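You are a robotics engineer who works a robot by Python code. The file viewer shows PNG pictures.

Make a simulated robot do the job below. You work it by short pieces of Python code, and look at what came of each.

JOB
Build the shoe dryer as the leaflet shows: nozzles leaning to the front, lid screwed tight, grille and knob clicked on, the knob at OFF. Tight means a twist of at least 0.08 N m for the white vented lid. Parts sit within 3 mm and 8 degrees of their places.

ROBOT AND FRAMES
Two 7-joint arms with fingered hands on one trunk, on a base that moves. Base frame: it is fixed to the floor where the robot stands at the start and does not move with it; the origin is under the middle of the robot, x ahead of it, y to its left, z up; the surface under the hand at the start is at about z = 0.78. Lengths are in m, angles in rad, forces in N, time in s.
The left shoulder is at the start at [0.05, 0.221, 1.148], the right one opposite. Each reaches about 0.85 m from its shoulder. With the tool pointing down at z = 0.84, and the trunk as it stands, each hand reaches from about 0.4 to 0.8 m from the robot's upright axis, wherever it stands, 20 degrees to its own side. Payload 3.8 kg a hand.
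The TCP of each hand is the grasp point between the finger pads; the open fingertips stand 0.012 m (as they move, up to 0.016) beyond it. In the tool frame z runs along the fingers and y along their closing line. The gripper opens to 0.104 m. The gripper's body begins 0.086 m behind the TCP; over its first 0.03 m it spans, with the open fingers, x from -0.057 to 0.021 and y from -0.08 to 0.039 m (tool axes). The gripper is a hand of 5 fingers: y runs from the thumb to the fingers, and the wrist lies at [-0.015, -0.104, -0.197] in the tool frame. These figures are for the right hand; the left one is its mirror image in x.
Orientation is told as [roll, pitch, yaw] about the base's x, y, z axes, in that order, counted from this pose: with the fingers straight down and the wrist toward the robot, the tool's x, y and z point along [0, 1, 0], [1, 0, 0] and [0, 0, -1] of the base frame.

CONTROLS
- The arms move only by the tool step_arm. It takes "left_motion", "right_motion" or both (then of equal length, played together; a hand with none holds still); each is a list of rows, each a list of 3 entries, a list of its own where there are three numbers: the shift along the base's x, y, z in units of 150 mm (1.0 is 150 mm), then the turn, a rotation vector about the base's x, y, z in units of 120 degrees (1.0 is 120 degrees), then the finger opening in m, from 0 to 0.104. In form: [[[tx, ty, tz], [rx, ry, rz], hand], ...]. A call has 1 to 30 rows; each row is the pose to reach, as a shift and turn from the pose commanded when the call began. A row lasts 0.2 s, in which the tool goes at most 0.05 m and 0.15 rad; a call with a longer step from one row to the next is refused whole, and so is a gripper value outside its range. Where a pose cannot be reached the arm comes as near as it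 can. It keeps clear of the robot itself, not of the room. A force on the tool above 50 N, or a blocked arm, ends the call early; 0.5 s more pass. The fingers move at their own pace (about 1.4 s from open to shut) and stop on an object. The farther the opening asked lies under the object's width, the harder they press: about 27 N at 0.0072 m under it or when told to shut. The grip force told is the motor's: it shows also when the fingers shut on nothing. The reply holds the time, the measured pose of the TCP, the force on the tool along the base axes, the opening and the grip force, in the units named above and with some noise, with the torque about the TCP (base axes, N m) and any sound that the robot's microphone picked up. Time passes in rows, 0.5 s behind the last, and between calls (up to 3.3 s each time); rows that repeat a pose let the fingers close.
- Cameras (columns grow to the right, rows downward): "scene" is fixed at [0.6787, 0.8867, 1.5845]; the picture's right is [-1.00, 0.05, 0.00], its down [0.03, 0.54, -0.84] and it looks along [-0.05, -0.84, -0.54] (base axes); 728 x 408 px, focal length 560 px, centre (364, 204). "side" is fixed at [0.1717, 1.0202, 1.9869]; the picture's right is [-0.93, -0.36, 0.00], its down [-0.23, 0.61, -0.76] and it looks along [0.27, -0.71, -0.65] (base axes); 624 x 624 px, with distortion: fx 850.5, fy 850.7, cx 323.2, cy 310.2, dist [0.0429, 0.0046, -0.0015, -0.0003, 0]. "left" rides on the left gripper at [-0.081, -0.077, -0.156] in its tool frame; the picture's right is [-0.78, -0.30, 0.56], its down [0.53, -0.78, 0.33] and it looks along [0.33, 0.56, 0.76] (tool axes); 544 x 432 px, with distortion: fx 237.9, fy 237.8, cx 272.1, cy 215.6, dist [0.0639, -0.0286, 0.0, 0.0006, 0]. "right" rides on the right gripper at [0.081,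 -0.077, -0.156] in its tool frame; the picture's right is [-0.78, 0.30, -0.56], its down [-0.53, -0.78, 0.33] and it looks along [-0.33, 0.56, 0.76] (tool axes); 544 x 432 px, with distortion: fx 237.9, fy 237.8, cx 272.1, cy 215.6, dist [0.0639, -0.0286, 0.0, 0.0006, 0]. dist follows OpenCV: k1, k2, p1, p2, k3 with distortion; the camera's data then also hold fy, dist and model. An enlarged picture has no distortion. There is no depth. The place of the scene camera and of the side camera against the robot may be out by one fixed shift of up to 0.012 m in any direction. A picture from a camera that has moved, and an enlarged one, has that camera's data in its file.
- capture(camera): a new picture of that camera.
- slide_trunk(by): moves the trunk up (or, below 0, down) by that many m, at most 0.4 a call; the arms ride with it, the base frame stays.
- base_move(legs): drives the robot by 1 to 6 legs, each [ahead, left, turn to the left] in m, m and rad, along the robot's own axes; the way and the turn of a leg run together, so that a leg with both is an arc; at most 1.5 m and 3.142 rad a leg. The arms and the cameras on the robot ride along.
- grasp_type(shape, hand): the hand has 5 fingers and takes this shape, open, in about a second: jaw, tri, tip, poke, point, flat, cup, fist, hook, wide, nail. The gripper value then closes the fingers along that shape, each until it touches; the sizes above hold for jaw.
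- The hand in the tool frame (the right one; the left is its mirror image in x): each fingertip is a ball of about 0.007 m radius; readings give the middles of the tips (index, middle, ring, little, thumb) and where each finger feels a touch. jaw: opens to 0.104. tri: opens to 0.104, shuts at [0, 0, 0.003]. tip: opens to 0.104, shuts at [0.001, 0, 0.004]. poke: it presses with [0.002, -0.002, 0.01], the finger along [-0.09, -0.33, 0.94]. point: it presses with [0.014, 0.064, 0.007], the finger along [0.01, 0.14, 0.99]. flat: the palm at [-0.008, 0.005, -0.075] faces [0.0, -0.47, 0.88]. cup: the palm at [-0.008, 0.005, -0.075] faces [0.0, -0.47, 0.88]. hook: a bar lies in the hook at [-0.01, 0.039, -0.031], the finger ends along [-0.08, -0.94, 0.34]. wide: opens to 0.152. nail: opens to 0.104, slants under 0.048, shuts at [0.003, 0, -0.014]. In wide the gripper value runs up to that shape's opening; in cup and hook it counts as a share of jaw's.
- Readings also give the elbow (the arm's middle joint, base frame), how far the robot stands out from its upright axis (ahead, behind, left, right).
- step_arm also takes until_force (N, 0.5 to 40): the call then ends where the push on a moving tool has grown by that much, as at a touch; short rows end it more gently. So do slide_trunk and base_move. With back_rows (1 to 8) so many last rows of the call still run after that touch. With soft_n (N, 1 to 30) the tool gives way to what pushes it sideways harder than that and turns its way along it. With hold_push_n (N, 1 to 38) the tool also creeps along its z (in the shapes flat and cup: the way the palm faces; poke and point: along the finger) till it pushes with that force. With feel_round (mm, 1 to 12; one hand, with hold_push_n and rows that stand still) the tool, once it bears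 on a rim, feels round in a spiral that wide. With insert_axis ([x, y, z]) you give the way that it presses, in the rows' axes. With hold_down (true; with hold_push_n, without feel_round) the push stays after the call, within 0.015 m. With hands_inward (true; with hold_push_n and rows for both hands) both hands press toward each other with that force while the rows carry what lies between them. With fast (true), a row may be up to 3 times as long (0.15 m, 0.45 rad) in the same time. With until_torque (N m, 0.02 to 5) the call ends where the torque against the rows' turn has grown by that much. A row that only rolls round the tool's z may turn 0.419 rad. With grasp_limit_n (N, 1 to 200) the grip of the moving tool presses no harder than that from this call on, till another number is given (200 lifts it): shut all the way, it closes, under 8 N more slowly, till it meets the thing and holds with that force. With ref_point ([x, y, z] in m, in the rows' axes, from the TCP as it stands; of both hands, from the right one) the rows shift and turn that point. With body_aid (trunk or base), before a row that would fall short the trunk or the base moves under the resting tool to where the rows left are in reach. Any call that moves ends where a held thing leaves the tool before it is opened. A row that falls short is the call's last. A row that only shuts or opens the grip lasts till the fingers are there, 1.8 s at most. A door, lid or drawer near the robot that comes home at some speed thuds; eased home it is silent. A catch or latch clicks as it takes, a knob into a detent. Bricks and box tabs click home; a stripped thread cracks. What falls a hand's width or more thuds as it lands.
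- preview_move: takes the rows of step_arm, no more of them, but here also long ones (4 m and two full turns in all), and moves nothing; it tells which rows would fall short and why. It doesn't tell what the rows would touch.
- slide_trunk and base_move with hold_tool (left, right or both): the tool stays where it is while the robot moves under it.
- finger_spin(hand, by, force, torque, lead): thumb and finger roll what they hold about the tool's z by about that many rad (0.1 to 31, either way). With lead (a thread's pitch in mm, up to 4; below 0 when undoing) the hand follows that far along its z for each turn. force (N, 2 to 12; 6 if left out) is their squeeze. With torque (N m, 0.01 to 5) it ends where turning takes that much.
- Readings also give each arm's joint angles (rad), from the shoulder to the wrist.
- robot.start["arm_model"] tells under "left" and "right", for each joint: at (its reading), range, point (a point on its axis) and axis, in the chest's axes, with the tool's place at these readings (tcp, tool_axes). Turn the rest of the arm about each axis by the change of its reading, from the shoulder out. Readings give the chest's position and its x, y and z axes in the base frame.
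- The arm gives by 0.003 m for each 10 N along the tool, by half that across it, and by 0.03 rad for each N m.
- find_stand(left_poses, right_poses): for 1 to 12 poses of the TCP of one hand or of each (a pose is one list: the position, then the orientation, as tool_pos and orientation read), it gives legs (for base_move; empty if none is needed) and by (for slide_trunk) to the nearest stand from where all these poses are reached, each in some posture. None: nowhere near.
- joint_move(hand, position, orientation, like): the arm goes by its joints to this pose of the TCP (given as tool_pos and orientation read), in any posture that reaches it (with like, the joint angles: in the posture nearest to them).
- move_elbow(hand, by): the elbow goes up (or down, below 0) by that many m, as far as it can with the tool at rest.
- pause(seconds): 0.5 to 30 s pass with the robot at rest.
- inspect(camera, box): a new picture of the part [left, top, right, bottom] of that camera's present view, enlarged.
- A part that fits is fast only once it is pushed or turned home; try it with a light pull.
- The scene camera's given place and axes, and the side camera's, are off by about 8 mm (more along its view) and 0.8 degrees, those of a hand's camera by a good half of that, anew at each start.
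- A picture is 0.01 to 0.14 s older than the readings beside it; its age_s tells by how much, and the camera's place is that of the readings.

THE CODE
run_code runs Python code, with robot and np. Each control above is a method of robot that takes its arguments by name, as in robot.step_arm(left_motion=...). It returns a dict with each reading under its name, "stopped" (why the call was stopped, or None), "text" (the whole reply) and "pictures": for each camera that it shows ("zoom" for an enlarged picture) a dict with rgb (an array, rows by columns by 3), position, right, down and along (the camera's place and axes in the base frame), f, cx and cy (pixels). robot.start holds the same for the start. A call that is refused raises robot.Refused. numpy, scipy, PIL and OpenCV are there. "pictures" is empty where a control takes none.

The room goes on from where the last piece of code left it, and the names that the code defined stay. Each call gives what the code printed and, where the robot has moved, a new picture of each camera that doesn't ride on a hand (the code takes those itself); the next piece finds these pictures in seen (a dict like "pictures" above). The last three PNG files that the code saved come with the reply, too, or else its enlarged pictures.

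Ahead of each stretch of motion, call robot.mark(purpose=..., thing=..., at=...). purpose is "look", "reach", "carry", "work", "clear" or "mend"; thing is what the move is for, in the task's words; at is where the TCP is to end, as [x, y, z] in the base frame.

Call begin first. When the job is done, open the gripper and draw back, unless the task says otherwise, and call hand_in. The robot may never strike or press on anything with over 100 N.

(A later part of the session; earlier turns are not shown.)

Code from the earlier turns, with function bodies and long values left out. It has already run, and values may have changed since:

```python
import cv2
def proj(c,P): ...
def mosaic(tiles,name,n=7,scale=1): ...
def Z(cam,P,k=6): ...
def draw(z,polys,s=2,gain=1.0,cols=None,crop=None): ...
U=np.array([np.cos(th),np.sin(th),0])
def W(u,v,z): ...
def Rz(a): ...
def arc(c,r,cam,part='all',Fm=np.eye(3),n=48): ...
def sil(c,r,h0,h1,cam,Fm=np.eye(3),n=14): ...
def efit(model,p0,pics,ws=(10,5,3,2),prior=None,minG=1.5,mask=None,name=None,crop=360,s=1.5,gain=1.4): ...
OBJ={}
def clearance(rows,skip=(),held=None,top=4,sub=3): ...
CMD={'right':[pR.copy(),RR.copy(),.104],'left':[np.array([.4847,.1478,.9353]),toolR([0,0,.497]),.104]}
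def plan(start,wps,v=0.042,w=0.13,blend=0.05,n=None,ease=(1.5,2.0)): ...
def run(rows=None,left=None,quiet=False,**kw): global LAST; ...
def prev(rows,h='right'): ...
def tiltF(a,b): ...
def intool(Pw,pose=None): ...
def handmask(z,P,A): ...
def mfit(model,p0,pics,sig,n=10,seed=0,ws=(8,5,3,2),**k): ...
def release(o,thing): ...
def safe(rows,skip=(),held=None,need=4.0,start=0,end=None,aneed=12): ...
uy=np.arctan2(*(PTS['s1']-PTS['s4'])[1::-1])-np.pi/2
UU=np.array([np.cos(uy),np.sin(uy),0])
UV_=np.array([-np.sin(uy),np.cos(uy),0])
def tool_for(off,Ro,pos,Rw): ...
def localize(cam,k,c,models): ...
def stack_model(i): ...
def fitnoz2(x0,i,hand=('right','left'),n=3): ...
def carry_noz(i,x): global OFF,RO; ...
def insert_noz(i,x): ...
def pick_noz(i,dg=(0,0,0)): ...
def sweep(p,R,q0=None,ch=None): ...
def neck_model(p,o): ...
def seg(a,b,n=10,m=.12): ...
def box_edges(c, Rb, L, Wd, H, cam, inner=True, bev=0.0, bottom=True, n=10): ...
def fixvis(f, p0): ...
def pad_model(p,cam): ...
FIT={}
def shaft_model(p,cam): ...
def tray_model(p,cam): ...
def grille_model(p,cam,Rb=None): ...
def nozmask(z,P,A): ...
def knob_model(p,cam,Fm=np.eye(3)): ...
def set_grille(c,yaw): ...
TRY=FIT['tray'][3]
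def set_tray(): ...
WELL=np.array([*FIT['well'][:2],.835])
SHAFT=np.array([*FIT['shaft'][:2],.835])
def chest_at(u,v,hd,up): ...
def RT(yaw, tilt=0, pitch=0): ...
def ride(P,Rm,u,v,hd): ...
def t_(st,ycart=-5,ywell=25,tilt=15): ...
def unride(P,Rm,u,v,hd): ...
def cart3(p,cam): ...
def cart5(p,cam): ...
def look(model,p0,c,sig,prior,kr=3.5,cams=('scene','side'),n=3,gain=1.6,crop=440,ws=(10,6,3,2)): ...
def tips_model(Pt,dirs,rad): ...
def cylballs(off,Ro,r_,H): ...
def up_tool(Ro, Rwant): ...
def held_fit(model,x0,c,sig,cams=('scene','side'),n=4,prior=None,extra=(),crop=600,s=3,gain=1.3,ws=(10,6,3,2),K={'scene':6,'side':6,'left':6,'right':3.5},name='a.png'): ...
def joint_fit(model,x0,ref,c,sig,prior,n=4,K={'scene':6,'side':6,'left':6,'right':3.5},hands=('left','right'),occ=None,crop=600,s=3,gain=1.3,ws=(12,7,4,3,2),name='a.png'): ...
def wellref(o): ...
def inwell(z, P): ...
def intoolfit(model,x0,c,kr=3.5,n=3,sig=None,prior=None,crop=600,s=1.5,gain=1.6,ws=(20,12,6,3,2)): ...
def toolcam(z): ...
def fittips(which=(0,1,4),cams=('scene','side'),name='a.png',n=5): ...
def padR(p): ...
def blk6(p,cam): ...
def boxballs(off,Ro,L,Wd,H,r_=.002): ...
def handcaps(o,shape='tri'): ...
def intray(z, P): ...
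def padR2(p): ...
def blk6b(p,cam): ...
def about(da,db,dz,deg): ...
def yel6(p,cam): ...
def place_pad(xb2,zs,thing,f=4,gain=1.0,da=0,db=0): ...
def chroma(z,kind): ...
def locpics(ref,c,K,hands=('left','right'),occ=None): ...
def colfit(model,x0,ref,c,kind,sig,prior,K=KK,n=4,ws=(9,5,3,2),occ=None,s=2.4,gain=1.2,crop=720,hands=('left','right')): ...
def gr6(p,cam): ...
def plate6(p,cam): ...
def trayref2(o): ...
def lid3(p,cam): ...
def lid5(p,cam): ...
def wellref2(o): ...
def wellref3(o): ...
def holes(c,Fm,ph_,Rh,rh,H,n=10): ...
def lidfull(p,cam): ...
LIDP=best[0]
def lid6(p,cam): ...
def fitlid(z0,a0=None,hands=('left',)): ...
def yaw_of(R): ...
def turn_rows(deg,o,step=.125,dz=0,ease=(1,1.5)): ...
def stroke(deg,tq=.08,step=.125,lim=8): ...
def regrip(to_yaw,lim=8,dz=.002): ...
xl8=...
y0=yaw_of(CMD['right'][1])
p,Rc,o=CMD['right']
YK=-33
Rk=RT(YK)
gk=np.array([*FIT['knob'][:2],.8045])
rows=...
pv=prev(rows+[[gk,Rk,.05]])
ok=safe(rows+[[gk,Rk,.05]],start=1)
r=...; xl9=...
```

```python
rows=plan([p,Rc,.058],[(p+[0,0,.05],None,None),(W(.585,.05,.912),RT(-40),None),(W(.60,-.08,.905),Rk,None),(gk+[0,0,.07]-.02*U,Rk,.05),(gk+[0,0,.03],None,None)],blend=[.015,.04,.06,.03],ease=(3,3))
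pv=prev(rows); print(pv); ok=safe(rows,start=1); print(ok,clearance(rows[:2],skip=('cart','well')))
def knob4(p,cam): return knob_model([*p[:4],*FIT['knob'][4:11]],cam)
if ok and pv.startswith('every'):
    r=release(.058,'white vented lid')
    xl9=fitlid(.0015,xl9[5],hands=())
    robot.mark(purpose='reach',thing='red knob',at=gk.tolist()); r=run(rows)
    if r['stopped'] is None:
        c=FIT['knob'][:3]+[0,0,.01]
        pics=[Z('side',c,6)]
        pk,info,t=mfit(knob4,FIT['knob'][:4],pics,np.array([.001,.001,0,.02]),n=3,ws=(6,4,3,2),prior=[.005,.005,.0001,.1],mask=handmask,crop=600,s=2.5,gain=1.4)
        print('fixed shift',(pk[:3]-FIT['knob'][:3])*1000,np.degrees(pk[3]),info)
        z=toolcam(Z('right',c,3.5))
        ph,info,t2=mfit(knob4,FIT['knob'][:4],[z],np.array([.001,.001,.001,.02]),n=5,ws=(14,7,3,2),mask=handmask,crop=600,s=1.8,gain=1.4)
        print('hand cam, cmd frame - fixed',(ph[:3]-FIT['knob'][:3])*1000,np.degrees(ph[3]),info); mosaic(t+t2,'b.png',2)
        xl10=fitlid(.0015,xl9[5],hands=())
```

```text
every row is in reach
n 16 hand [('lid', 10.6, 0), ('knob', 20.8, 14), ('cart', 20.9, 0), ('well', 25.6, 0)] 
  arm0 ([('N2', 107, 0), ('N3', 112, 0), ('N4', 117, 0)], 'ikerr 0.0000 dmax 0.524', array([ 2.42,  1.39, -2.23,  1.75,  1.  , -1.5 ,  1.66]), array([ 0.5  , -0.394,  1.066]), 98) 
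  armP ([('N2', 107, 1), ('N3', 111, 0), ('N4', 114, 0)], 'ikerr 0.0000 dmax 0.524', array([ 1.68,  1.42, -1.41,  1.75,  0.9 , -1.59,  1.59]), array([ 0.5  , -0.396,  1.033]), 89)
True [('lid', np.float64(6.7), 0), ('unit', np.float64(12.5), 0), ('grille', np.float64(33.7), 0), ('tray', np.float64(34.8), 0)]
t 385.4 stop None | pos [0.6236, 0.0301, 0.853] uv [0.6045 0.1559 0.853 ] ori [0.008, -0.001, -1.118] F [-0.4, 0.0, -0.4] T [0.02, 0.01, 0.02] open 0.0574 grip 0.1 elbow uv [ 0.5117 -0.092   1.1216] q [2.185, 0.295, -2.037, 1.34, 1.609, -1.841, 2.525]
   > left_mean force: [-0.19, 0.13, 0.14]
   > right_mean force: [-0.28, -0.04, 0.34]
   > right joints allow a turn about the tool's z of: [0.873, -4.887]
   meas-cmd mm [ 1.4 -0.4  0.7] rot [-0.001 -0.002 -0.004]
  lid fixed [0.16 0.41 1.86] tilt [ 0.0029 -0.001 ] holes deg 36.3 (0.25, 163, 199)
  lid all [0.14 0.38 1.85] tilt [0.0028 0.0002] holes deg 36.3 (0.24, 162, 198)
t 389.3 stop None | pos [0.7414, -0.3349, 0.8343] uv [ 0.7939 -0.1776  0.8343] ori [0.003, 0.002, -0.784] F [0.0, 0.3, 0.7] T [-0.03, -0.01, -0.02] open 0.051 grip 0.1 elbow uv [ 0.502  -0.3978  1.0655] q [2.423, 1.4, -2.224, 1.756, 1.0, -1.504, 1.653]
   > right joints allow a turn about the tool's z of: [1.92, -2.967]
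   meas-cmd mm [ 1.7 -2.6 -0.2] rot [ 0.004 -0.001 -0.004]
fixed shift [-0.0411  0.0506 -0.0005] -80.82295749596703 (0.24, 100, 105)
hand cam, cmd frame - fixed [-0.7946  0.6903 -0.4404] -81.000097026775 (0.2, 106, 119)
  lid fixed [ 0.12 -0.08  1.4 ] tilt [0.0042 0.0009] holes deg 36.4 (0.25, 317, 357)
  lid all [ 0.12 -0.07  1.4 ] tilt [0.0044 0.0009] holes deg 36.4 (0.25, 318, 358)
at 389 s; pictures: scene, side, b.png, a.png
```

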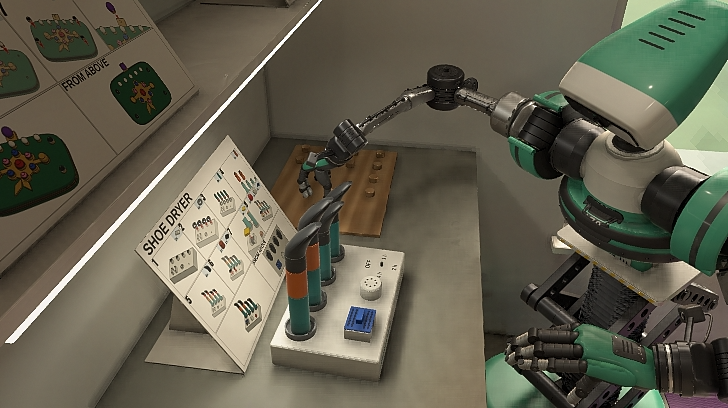

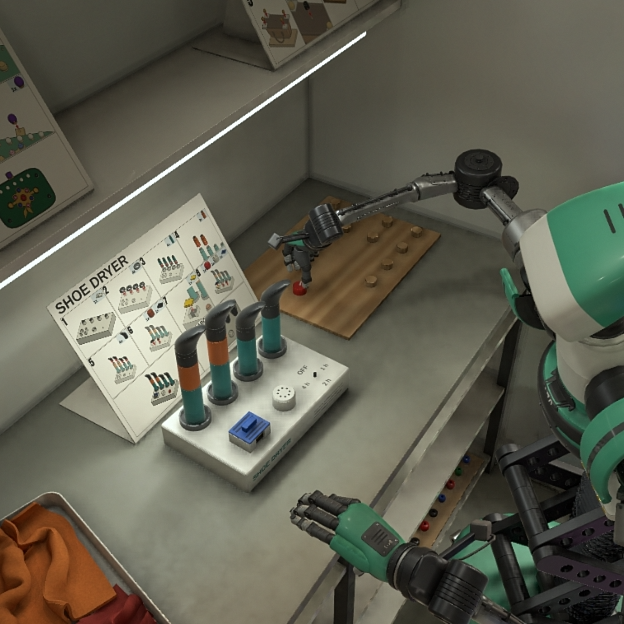

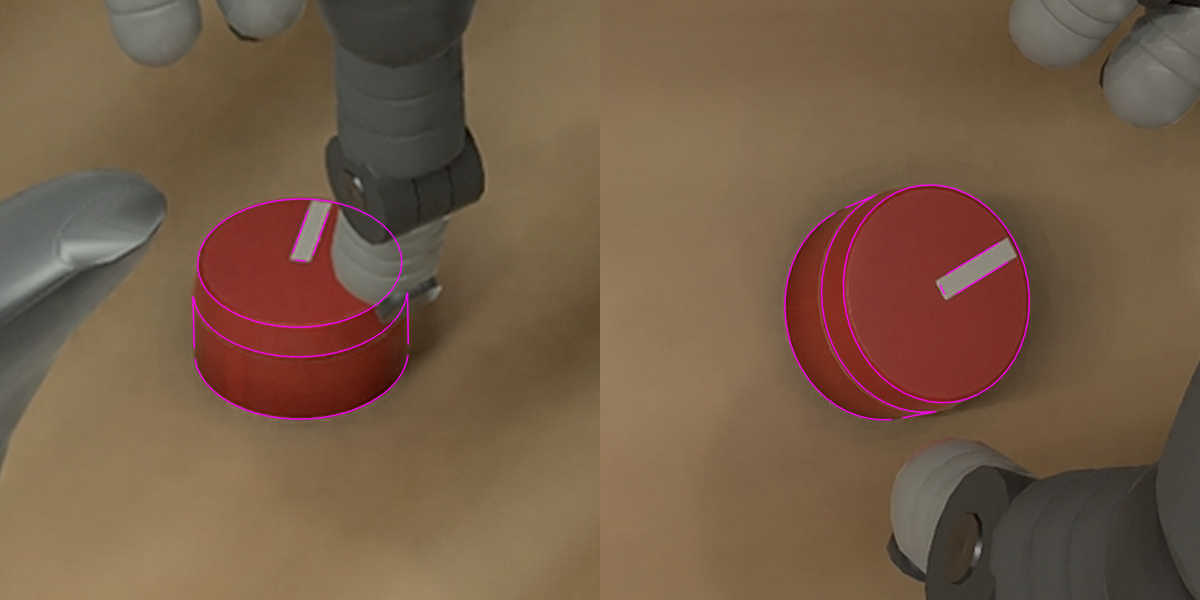

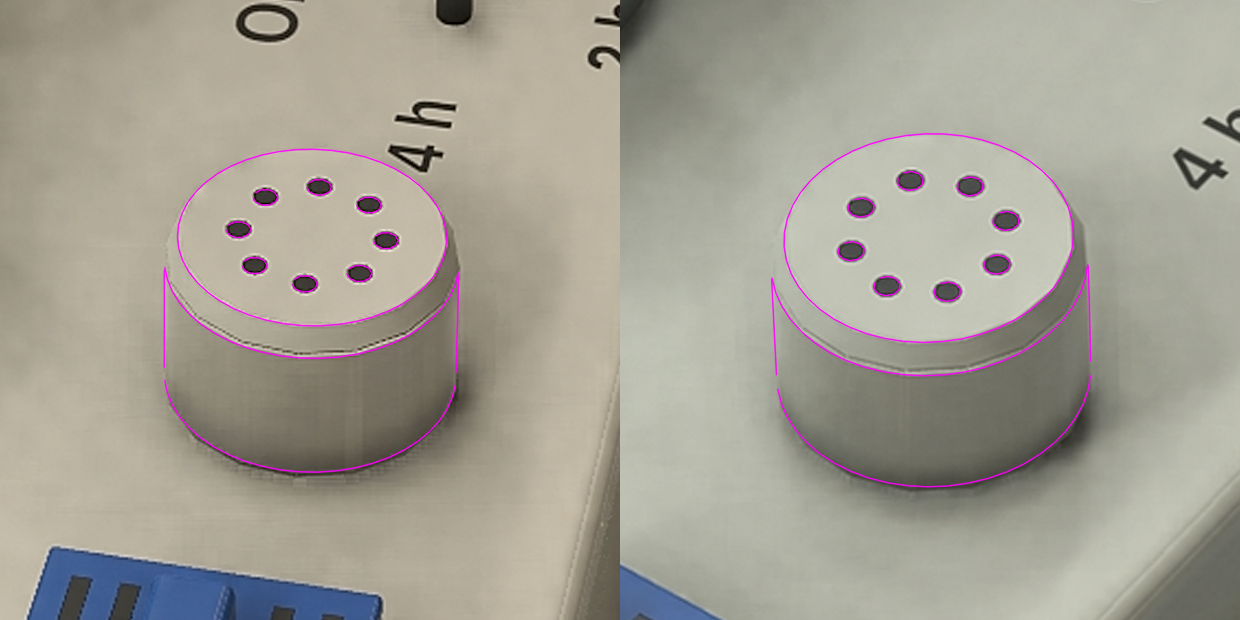

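```python
T_=[]
for k in ('scene','side'):
    z=Z(k,SHAFT,6); s=.00018; n=600
    jj,ii=np.meshgrid(np.arange(n),np.arange(n)); P=SHAFT+((n/2-ii)*s)[...,None]*UU+((n/2-jj)*s)[...,None]*UV_
    uvp=proj(z,P.reshape(-1,3)).reshape(n,n,2).astype(np.float32); im=cv2.remap(z['rgb'],uvp[...,0],uvp[...,1],cv2.INTER_CUBIC)
    gr=cv2.cvtColor(im,cv2.COLOR_RGB2GRAY); m=(gr<90)&(ii<n/2-.018/s)&(ii>n/2-.04/s)&(abs(jj-n/2)<.02/s)
    print(k,'OFF label centre: along',(n/2-ii[m].mean())*s*1000,'left',(n/2-(jj[m].min()+jj[m].max())/2)*s*1000)
    cv2.line(im,(n//2,0),(n//2,n),(255,0,255),1); cv2.line(im,(0,n//2),(n,n//2),(255,0,255),1); T_.append(im)
mosaic(T_,'a.png',2); print(np.degrees(uy),np.degrees(TRY)-90)
```

```text
scene OFF label centre: along 29.48494021397105 left -0.18000000000000002
side OFF label centre: along 29.550600590745 left -0.09000000000000001
-14.081657950745962 -14.049020281104461
at 389 s; pictures: a.png
```

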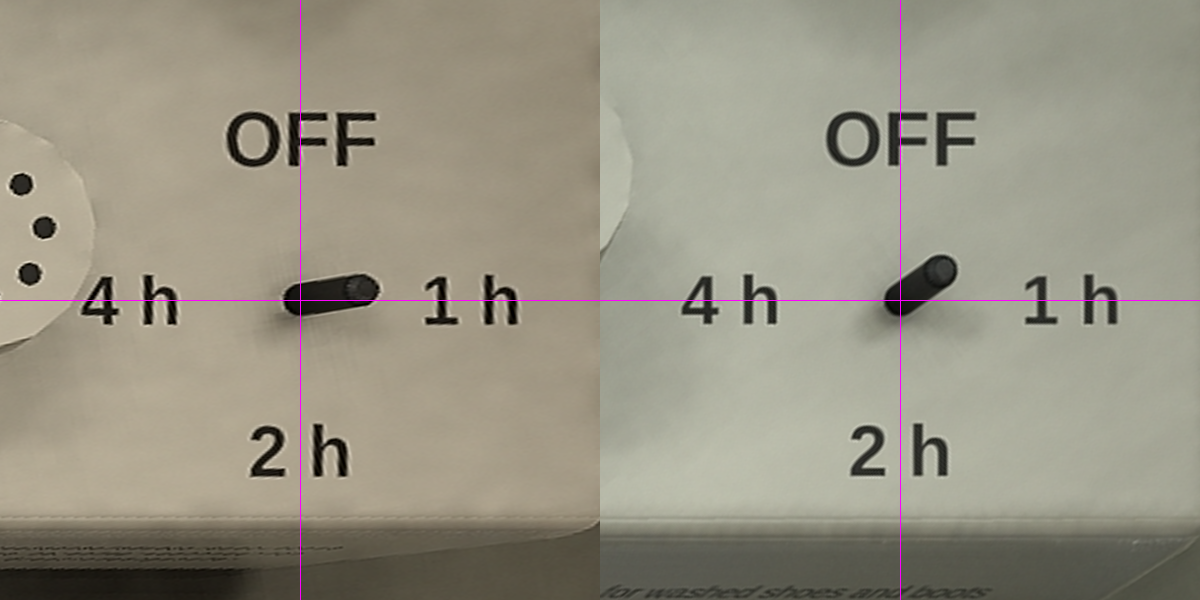

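```python
CMD['right'][0]=CMD['right'][0]+np.array([.001,-.0011,.0002])
g=np.array([*FIT['knob'][:2],.8043])-.0004*Rk[:,1]
rows=plan(CMD['right'],[(g+[0,0,.016],Rk,None),(g,None,.046)],v=.010,blend=.006,ease=(1,2))
robot.mark(purpose='reach',thing='red knob',at=g.tolist())
r=run(rows+[[g,Rk,.014]],grasp_limit_n=16); print(r['right_fingertips'])
def knob6(p,cam): return knob_model([*p[:4],*FIT['knob'][4:11]],cam,tiltF(*p[4:6]))
z=toolcam(Z('right',c,3.5))
xk,info,t2=mfit(knob6,[*FIT['knob'][:4],0,0],[z],np.array([.001,.001,.001,.02,.01,.01]),n=6,ws=(14,7,3,2),prior=[.005]*3+[.2,.01,.01],mask=handmask,crop=600,s=1.8,gain=1.4)
print('knob in tool',intool(xk[:3])*1000,np.degrees(xk[3]),xk[4:],info)
zs=Z('side',c,6); mosaic([draw(zs,knob6(xk,zs['position']),s=2.5,gain=1.4,crop=(c,600))]+t2,'a.png',2)
```

```text
t 391.8 stop None | pos [0.7394, -0.3324, 0.8056] uv [ 0.7914 -0.1756  0.8056] ori [0.004, 0.002, -0.784] F [0.6, 0.2, 0.3] T [0.03, 0.01, 0.01] open 0.0246 grip 16.1 elbow uv [ 0.5023 -0.3955  1.0584] q [2.356, 1.391, -2.238, 1.758, 0.976, -1.447, 1.707]
   > right_touch: [[0.0072, 0.0159, 0.0037], [-0.0074, 0.0145, 0.0038], -, -, [-0.0001, -0.0148, 0.0041]]
   > right joints allow a turn about the tool's z of: [1.92, -2.967]
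   meas-cmd mm [-0.  -0.4  1.3] rot [ 0.004 -0.001 -0.004]
[[0.0097, 0.0191, 0.0049], [-0.0091, 0.019, 0.0044], [-0.0252, -0.0074, -0.0605], [-0.036, -0.0079, -0.0657], [-0.0006, -0.0196, 0.0023]]
knob in tool [ 0.0016  0.7101 14.6168] -82.5079178050349 [-0.0057 -0.0204] (0.25, 90, 100)
at 392 s; pictures: scene, side, a.png
```

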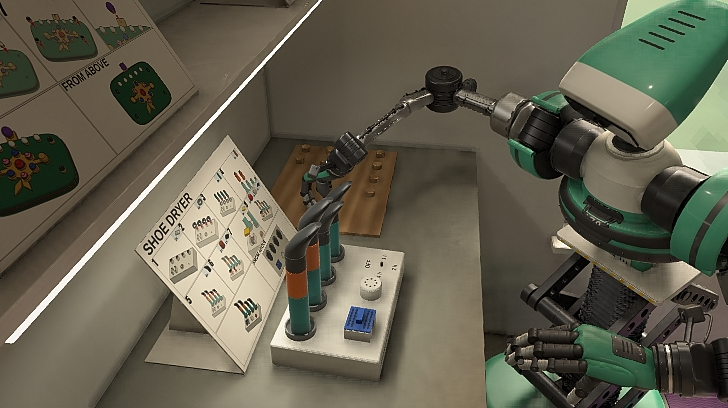

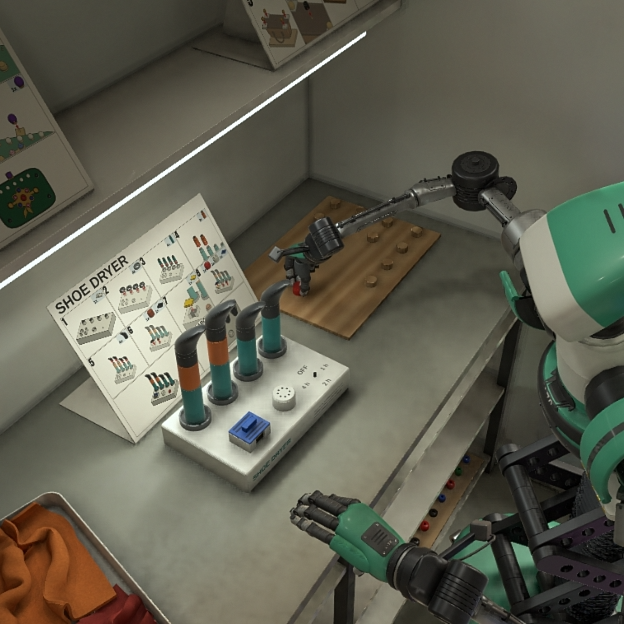

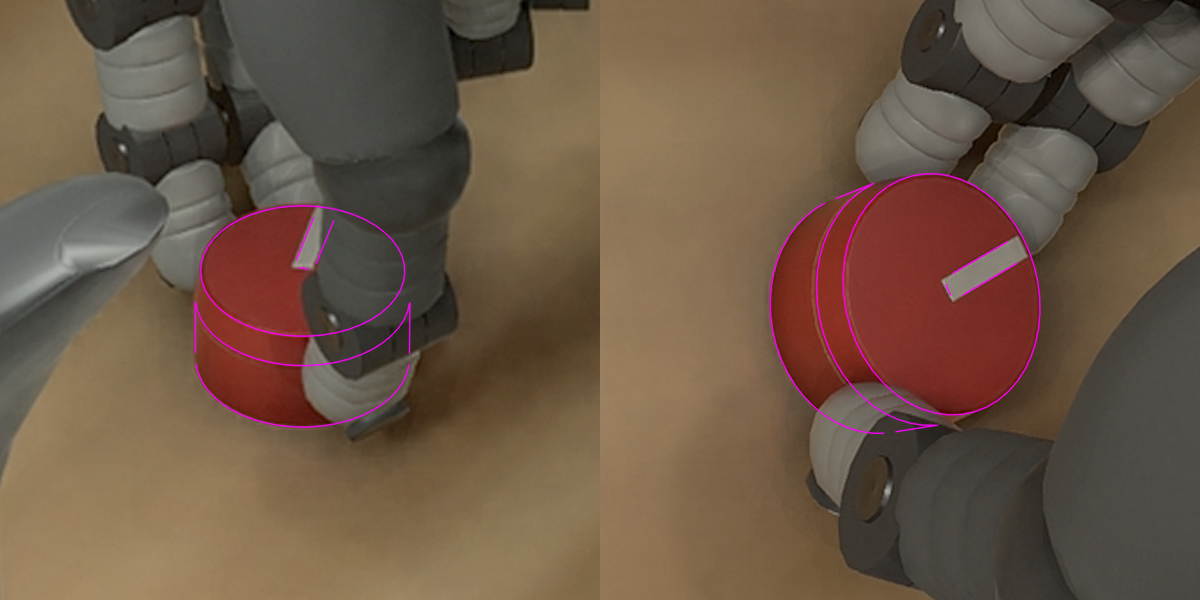

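```python
p,Rc,o=CMD['right']
OFF=Rc.T@(xk[:3]-p); RO=Rc.T@tiltF(*(xk[4:6]*.3))@Rz(xk[3]); print(OFF*1000)
OBJ.pop('knob',None)
H1,R1=tool_for(OFF,RO,SHAFT+[0,0,.0155],Rz(uy)); print(yaw_of(R1))
rows=plan(CMD['right'],[(p+[0,0,.07],None,None),(W(.60,-.07,.895),Rz(np.radians(-15))@R1,None),(H1+[0,0,.025]-.01*U,R1,None),(H1+[0,0,.007],None,None),(H1,None,None)],blend=[.03,.07,.025,.004],ease=(3,5),v=.035)
pv=prev(rows); print(pv); ok=safe(rows,held=cylballs(OFF,RO,.016,.017),start=2); print(ok)
def shaftref(o):
    c=FIT['shaft'][:3]; r_=FIT['shaft'][3]
    return [arc(c,r_,o,'near',n=20),*sil(c,r_,.001,.005,o,n=4)]+holes(xl10[:3],np.eye(3),xl10[5],LIDP[8],LIDP[9],LIDP[7]+.0002)
def fitknob(z0,hands=('left','right'),n=6,x0=None):
    c=SHAFT+[0,0,z0+.006]; K={'scene':6,'side':6,'left':5,'right':3}
    pics=[Z(k,c,K[k]) for k in ('scene','side')]
    x0=[*(SHAFT+[0,0,z0]),uy,0,0] if x0 is None else x0
    p2,i2,_=mfit(knob6,x0,pics,np.array([.001,.001,.001,.03,.01,.01]),n=n,ws=(10,6,3,2),prior=[.01,.01,.01,.3,.05,.05],mask=handmask)
    for k in hands:
        z=Z(k,c+.03*UV_,K[k]*.8); ref=shaftref if z0>.008 else (lambda o:shaftref(o)[3:])
        d,info,t=mfit(lambda d,o:[P+d for P in ref(o)],[0,0,0],[z],np.array([.001]*3),n=8,ws=(7,4,3,2),prior=[.002]*3,mask=handmask)
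        print('  loc',k,np.round(d*1000,1),info); z['position']=z['position']-d; pics.append(z)
    p,info,t=efit(knob6,p2,pics,ws=(6,4,3,2),prior=[.01,.01,.01,.3,.05,.05],mask=handmask)
    mosaic([draw(z,knob6(p,z['position'])+shaftref(z['position']),s=2.8 if j<2 else 2.2,gain=1.2,crop=(c,680)) for j,z in enumerate(pics)],'a.png',2)
    for nm,q_,i_ in (('fixed',p2,i2),('all',p,info)): print('  knob',nm,np.round((q_[:3]-SHAFT)*1000,2),'pointer err deg',round(np.degrees(q_[3]-uy),1),'tilt',np.round(q_[4:6],4),i_)
    return p2,p
if ok and pv.startswith('every'):
    robot.mark(purpose='carry',thing='red knob',at=(H1-[0,0,.014]).tolist()); r=run(rows); print(r['right_fingertips'])
    xkf,xka=fitknob(.0155)
```

```text
[ 0.0016  0.7101 14.6168]
35.42576751312617
every row is in reach
n 17 hand [('shaft', 9.6, 14), ('unit', 15.2, 14), ('N4', 35.1, 12), ('lid', 39.3, 14)] 
  arm0 ([('wall', 104, 8), ('N4', 125, 16), ('T4', 144, 0)], 'ikerr 0.0000 dmax 0.442', array([ 2.36,  1.14, -2.05,  2.2 ,  1.13, -1.18,  1.24]), array([ 0.53 , -0.333,  1.098]), 101) 
  armP ([('wall', 104, 8), ('N4', 125, 16), ('T4', 144, 0)], 'ikerr 0.0000 dmax 0.442', array([ 1.83,  1.18, -1.47,  2.2 ,  1.04, -1.36,  1.14]), array([ 0.536, -0.334,  1.039]), 88)
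True
t 395.6 stop None | pos [0.5953, -0.0552, 0.8637] uv [0.5941 0.0667 0.8637] ori [-0.003, 0.007, 0.41] F [1.0, -0.2, 0.0] T [0.0, 0.02, -0.01] open 0.0239 grip 15.9 elbow uv [ 0.5317 -0.3313  1.1018] q [2.347, 1.136, -2.042, 2.199, 1.124, -1.185, 1.244]
   > right_touch: [[0.0075, 0.015, 0.004], [-0.0063, 0.0151, 0.0036], -, -, [0.0002, -0.0156, 0.0042]]
   > right joints allow a turn about the tool's z of: [2.094, -3.84]
   meas-cmd mm [ 0.5  0.7 -1.4] rot [-0.     0.001 -0.004]
[[0.0097, 0.0191, 0.0049], [-0.0078, 0.0186, 0.0048], [-0.025, -0.0048, -0.0659], [-0.0376, -0.0054, -0.0716], [-0.0006, -0.0196, 0.0023]]
  loc left [ 1.5 -0.9  0.2] (0.24, 100, 101)
  loc right [ 1.6 -0.2 -1.7] (0.2, 92, 97)
  knob fixed [-0.14  1.76 14.45] pointer err deg -2.4 tilt [ 0.0091 -0.0382] (0.26, 191, 214)
  knob all [-0.25  1.59 14.26] pointer err deg -2.4 tilt [ 0.0125 -0.0308] (0.28, 366, 420)
at 396 s; pictures: scene, side, a.png
```

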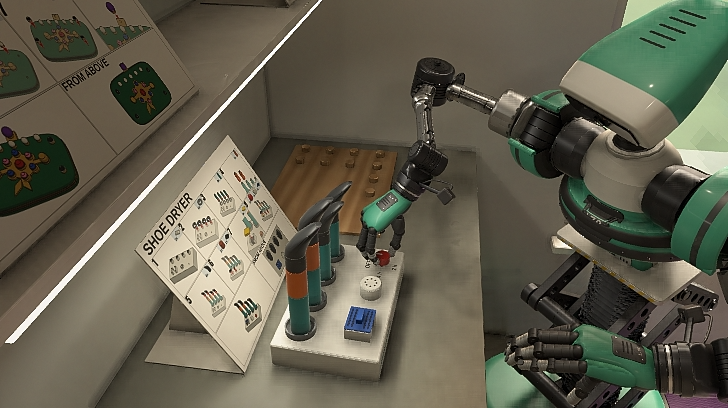

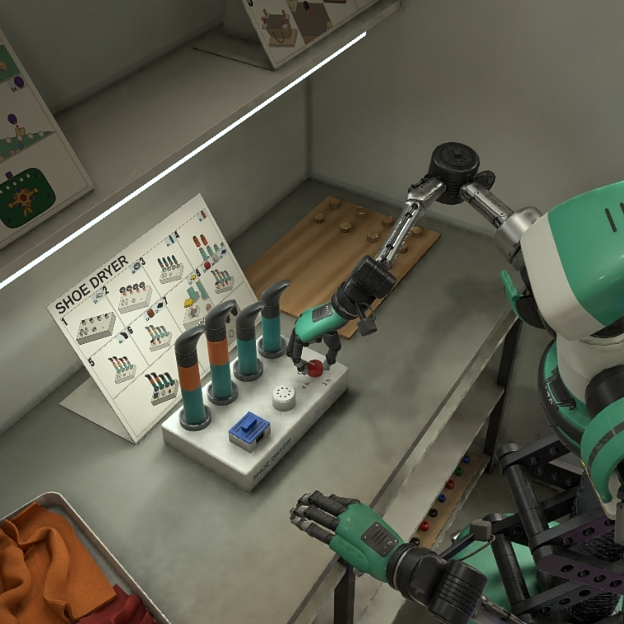

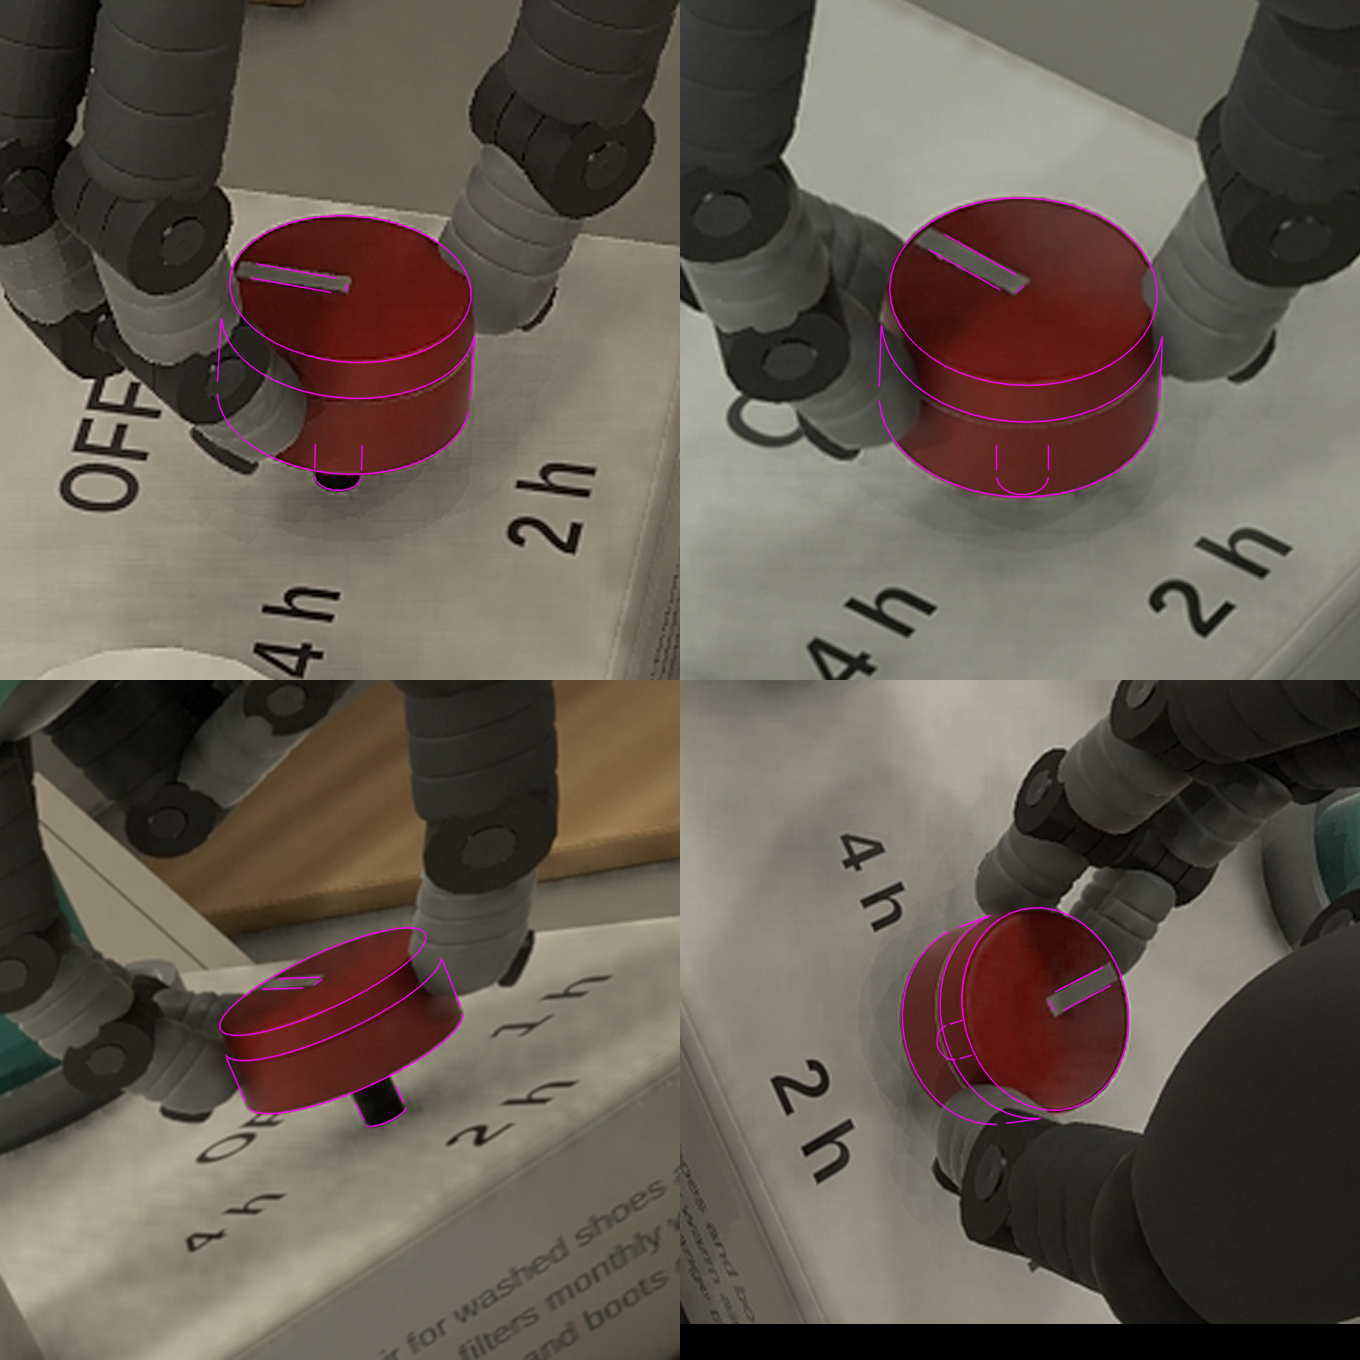

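```python
def knob_rows(xk_,zs,k=1.0):
    p,Rc,o=CMD['right']; off=Rc.T@(xk_[:3]-p); Ro=Rc.T@tiltF(*(xk_[4:6]*k))@Rz(xk_[3])
    return [[*tool_for(off,Ro,SHAFT+[0,0,dz],Rz(uy)),o] for dz in zs]
xm=(xkf+2*xka)/3
r=run(knob_rows(xm,(.0135,.0118),.9),until_force=4)
xkf,xka=fitknob(.0118)
```

```text
t 396.3 stop None | pos [0.5967, -0.0563, 0.8623] uv [0.5957 0.0659 0.8623] ori [-0.001, 0.031, 0.451] F [-0.5, 0.0, 1.0] T [0.0, -0.01, 0.04] open 0.0239 grip 15.6 elbow uv [ 0.5305 -0.3347  1.0978] q [2.344, 1.147, -2.039, 2.176, 1.166, -1.161, 1.168]
   > right_touch: [[0.0065, 0.0155, 0.0048], [-0.0059, 0.0145, 0.0037], -, -, [0.0001, -0.0152, 0.0038]]
   > right joints allow a turn about the tool's z of: [2.443, -3.665]
   meas-cmd mm [ 1.1  1.  -0.3] rot [ 0.002 -0.006 -0.005]
  loc left [ 1.3 -1.   0.2] (0.23, 100, 101)
  loc right [ 0.4 -0.3  0.1] (0.22, 91, 91)
  knob fixed [ 1.27 -0.47 12.95] pointer err deg -0.3 tilt [ 0.0037 -0.0122] (0.24, 187, 207)
  knob all [ 1.19 -0.27 13.1 ] pointer err deg 0.1 tilt [ 0.0036 -0.0083] (0.28, 356, 412)
at 396 s; pictures: scene, side, a.png
```

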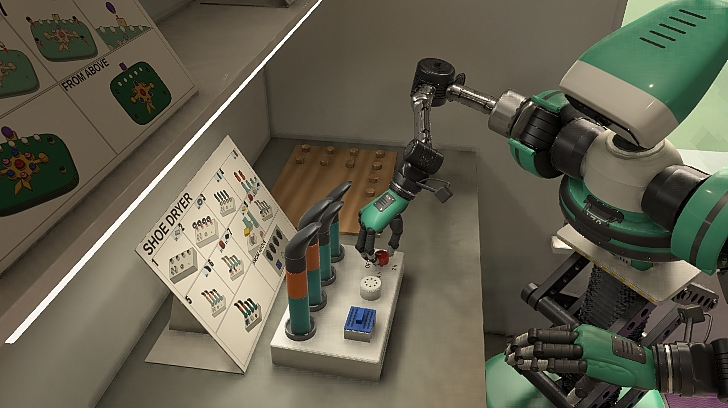

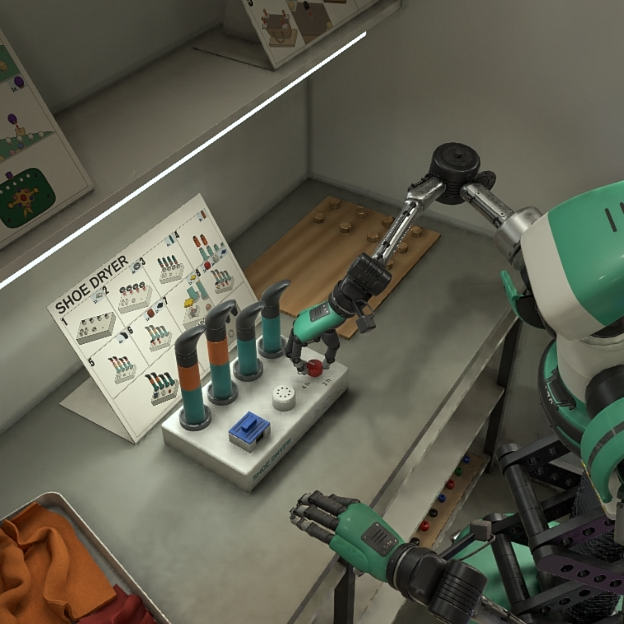

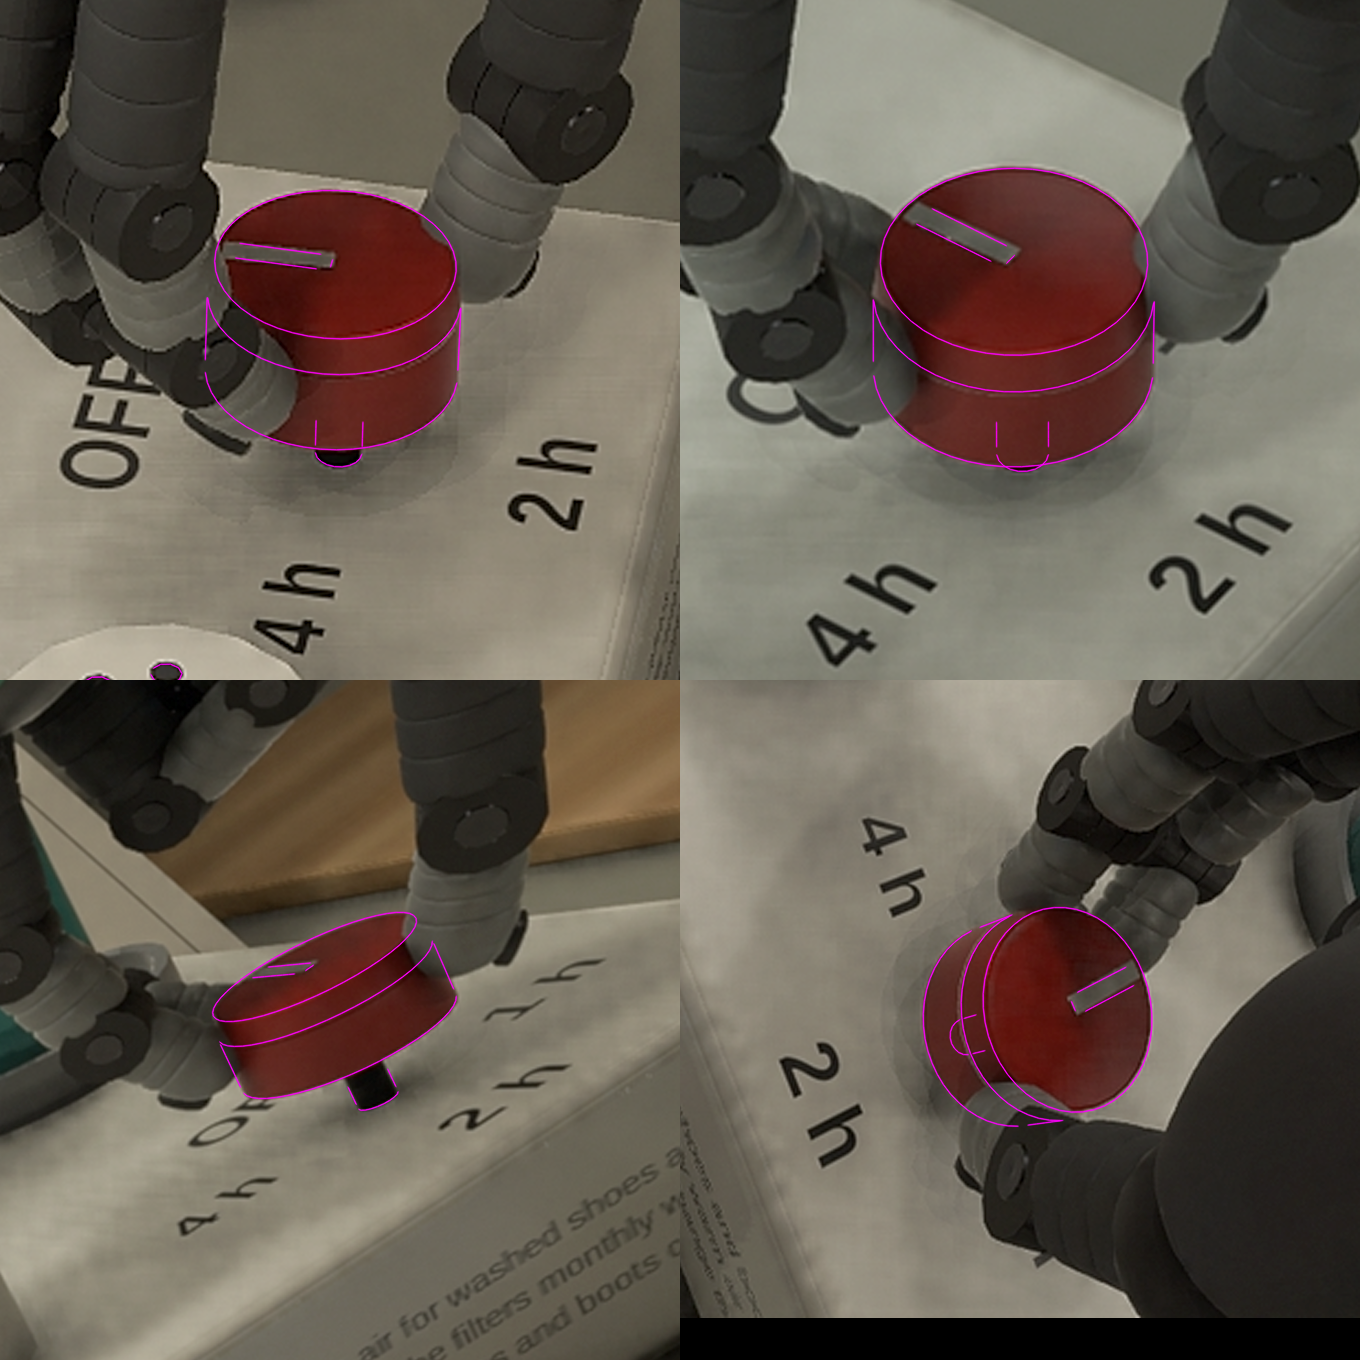

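```python
import inspect as _i
p,Rc,o=CMD['right']
q=p+np.array([-.0010,.0003,-.0018])
robot.mark(purpose='carry',thing='red knob',at=(p+np.array([-.001,.0003,-.013])).tolist())
r=run([[q,Rc,o]])
xkf,xka=fitknob(.011)
```

```text
t 396.8 stop None | pos [0.5956, -0.0562, 0.8606] uv [0.5946 0.0657 0.8606] ori [0.001, 0.03, 0.451] F [0.8, 0.6, 0.4] T [-0.03, 0.0, 0.02] open 0.0239 grip 16.1 elbow uv [ 0.5303 -0.3335  1.0966] q [2.339, 1.147, -2.04, 2.182, 1.157, -1.159, 1.175]
   > right_touch: [[0.0062, 0.0151, 0.003], [-0.0061, 0.0154, 0.004], -, -, [-0.0002, -0.0151, 0.0034]]
   > right joints allow a turn about the tool's z of: [2.269, -3.665]
   meas-cmd mm [ 1.   0.8 -0.2] rot [ 0.004 -0.006 -0.005]
  loc left [ 1.2 -1.   0.2] (0.21, 100, 101)
  loc right [-0.5 -0.5  0.3] (0.24, 94, 95)
  knob fixed [ 0.32 -0.16 10.58] pointer err deg -0.5 tilt [ 0.0016 -0.013 ] (0.23, 187, 208)
  knob all [ 0.22  0.04 10.73] pointer err deg -0.4 tilt [ 0.0023 -0.0095] (0.26, 363, 416)
at 397 s; pictures: scene, side, a.png
```

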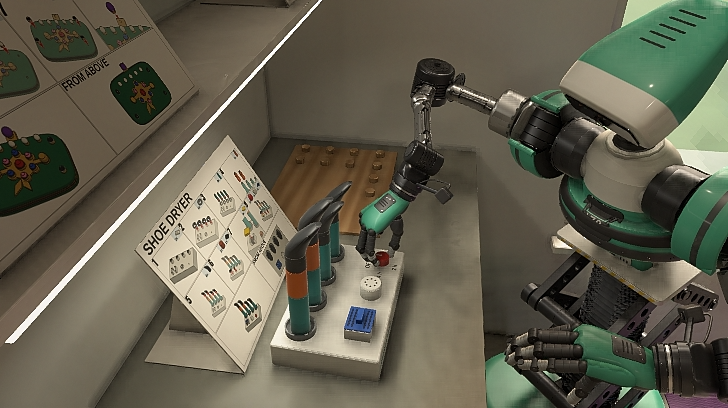

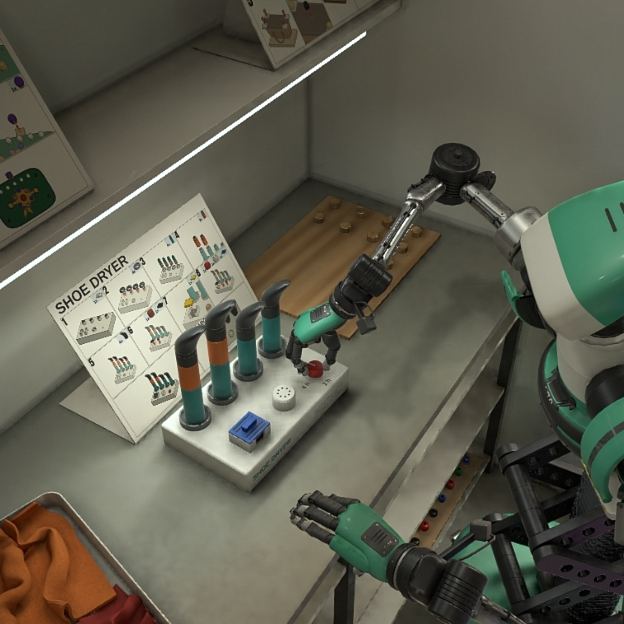

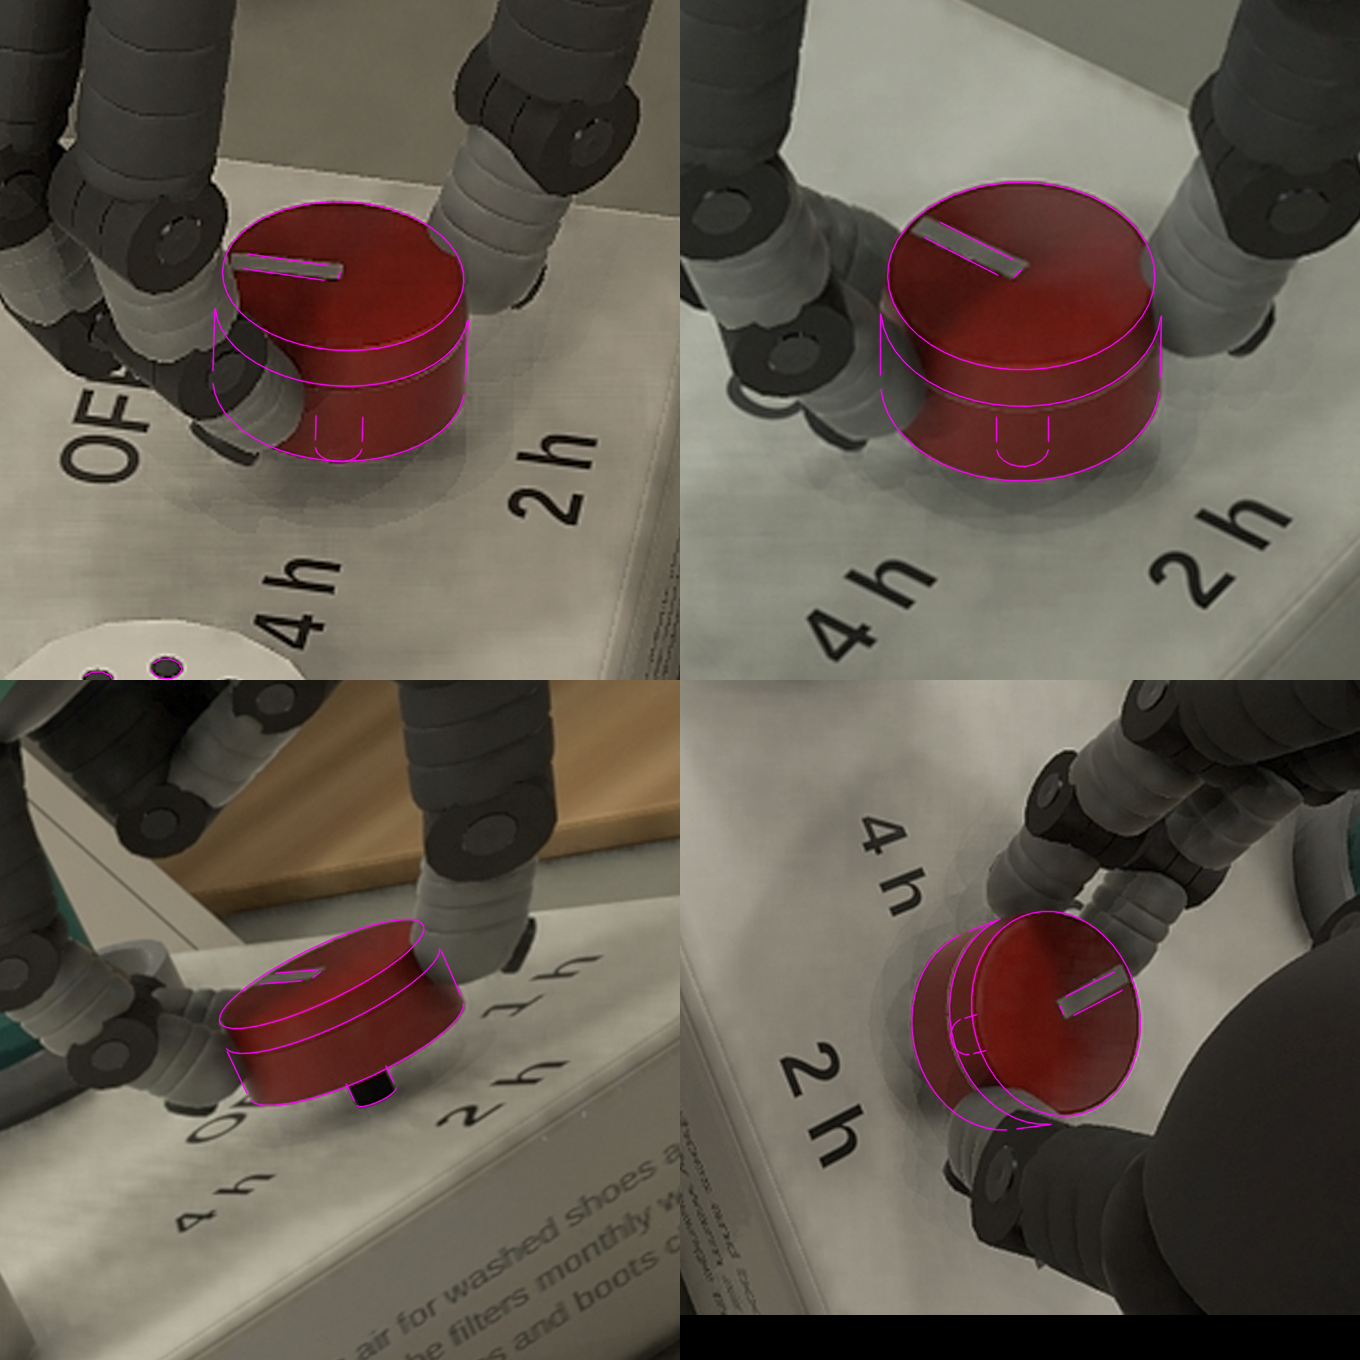

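```python
p,Rc,o=CMD['right']; pk0=p.copy(); Rk0=Rc.copy()
rows=[[p+[0,0,-d],Rc,o] for d in np.arange(1,13)*.001]
robot.mark(purpose='work',thing='red knob',at=rows[-1][0].tolist())
r=run(rows,until_force=5)
print([l for l in r['text'].split('\n') if 'heard' in l or 'stop' in l])
print('sank',np.round((np.array(r['right_tool_pos'])-pk0)*1000,1))
xkf,xka=fitknob(max(.001,.0107+(r['right_tool_pos'][2]-pk0[2])))
```

```text
t 399.5 stop None | pos [0.5951, -0.0559, 0.8485] uv [0.5941 0.0659 0.8485] ori [0.0, 0.029, 0.449] F [0.1, 0.9, 1.5] T [0.0, 0.0, 0.05] open 0.0242 grip 15.7 elbow uv [ 0.5298 -0.334   1.093 ] q [2.314, 1.145, -2.047, 2.182, 1.127, -1.143, 1.19]
   > right_touch: [[0.0074, 0.0144, 0.0036], [-0.0057, 0.0157, 0.0044], -, -, [-0.0003, -0.0148, 0.0039]]
   > right joints allow a turn about the tool's z of: [2.094, -3.665]
   > heard: snap
   meas-cmd mm [ 0.5  1.1 -0.3] rot [ 0.004 -0.007 -0.007]
['heard: snap']
sank [  0.5   1.1 -12.3]
  loc left [-0.4 -0.8  0.2] (0.23, 83, 83)
  loc right [-0.   1.1  0.5] (0.22, 68, 68)
  knob fixed [0.09 0.08 0.87] pointer err deg -0.5 tilt [-0.0073 -0.0115] (0.25, 194, 208)
  knob all [0.07 0.23 0.92] pointer err deg -0.4 tilt [-0.0042 -0.0087] (0.26, 383, 425)
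at 400 s; pictures: scene, side, a.png
```

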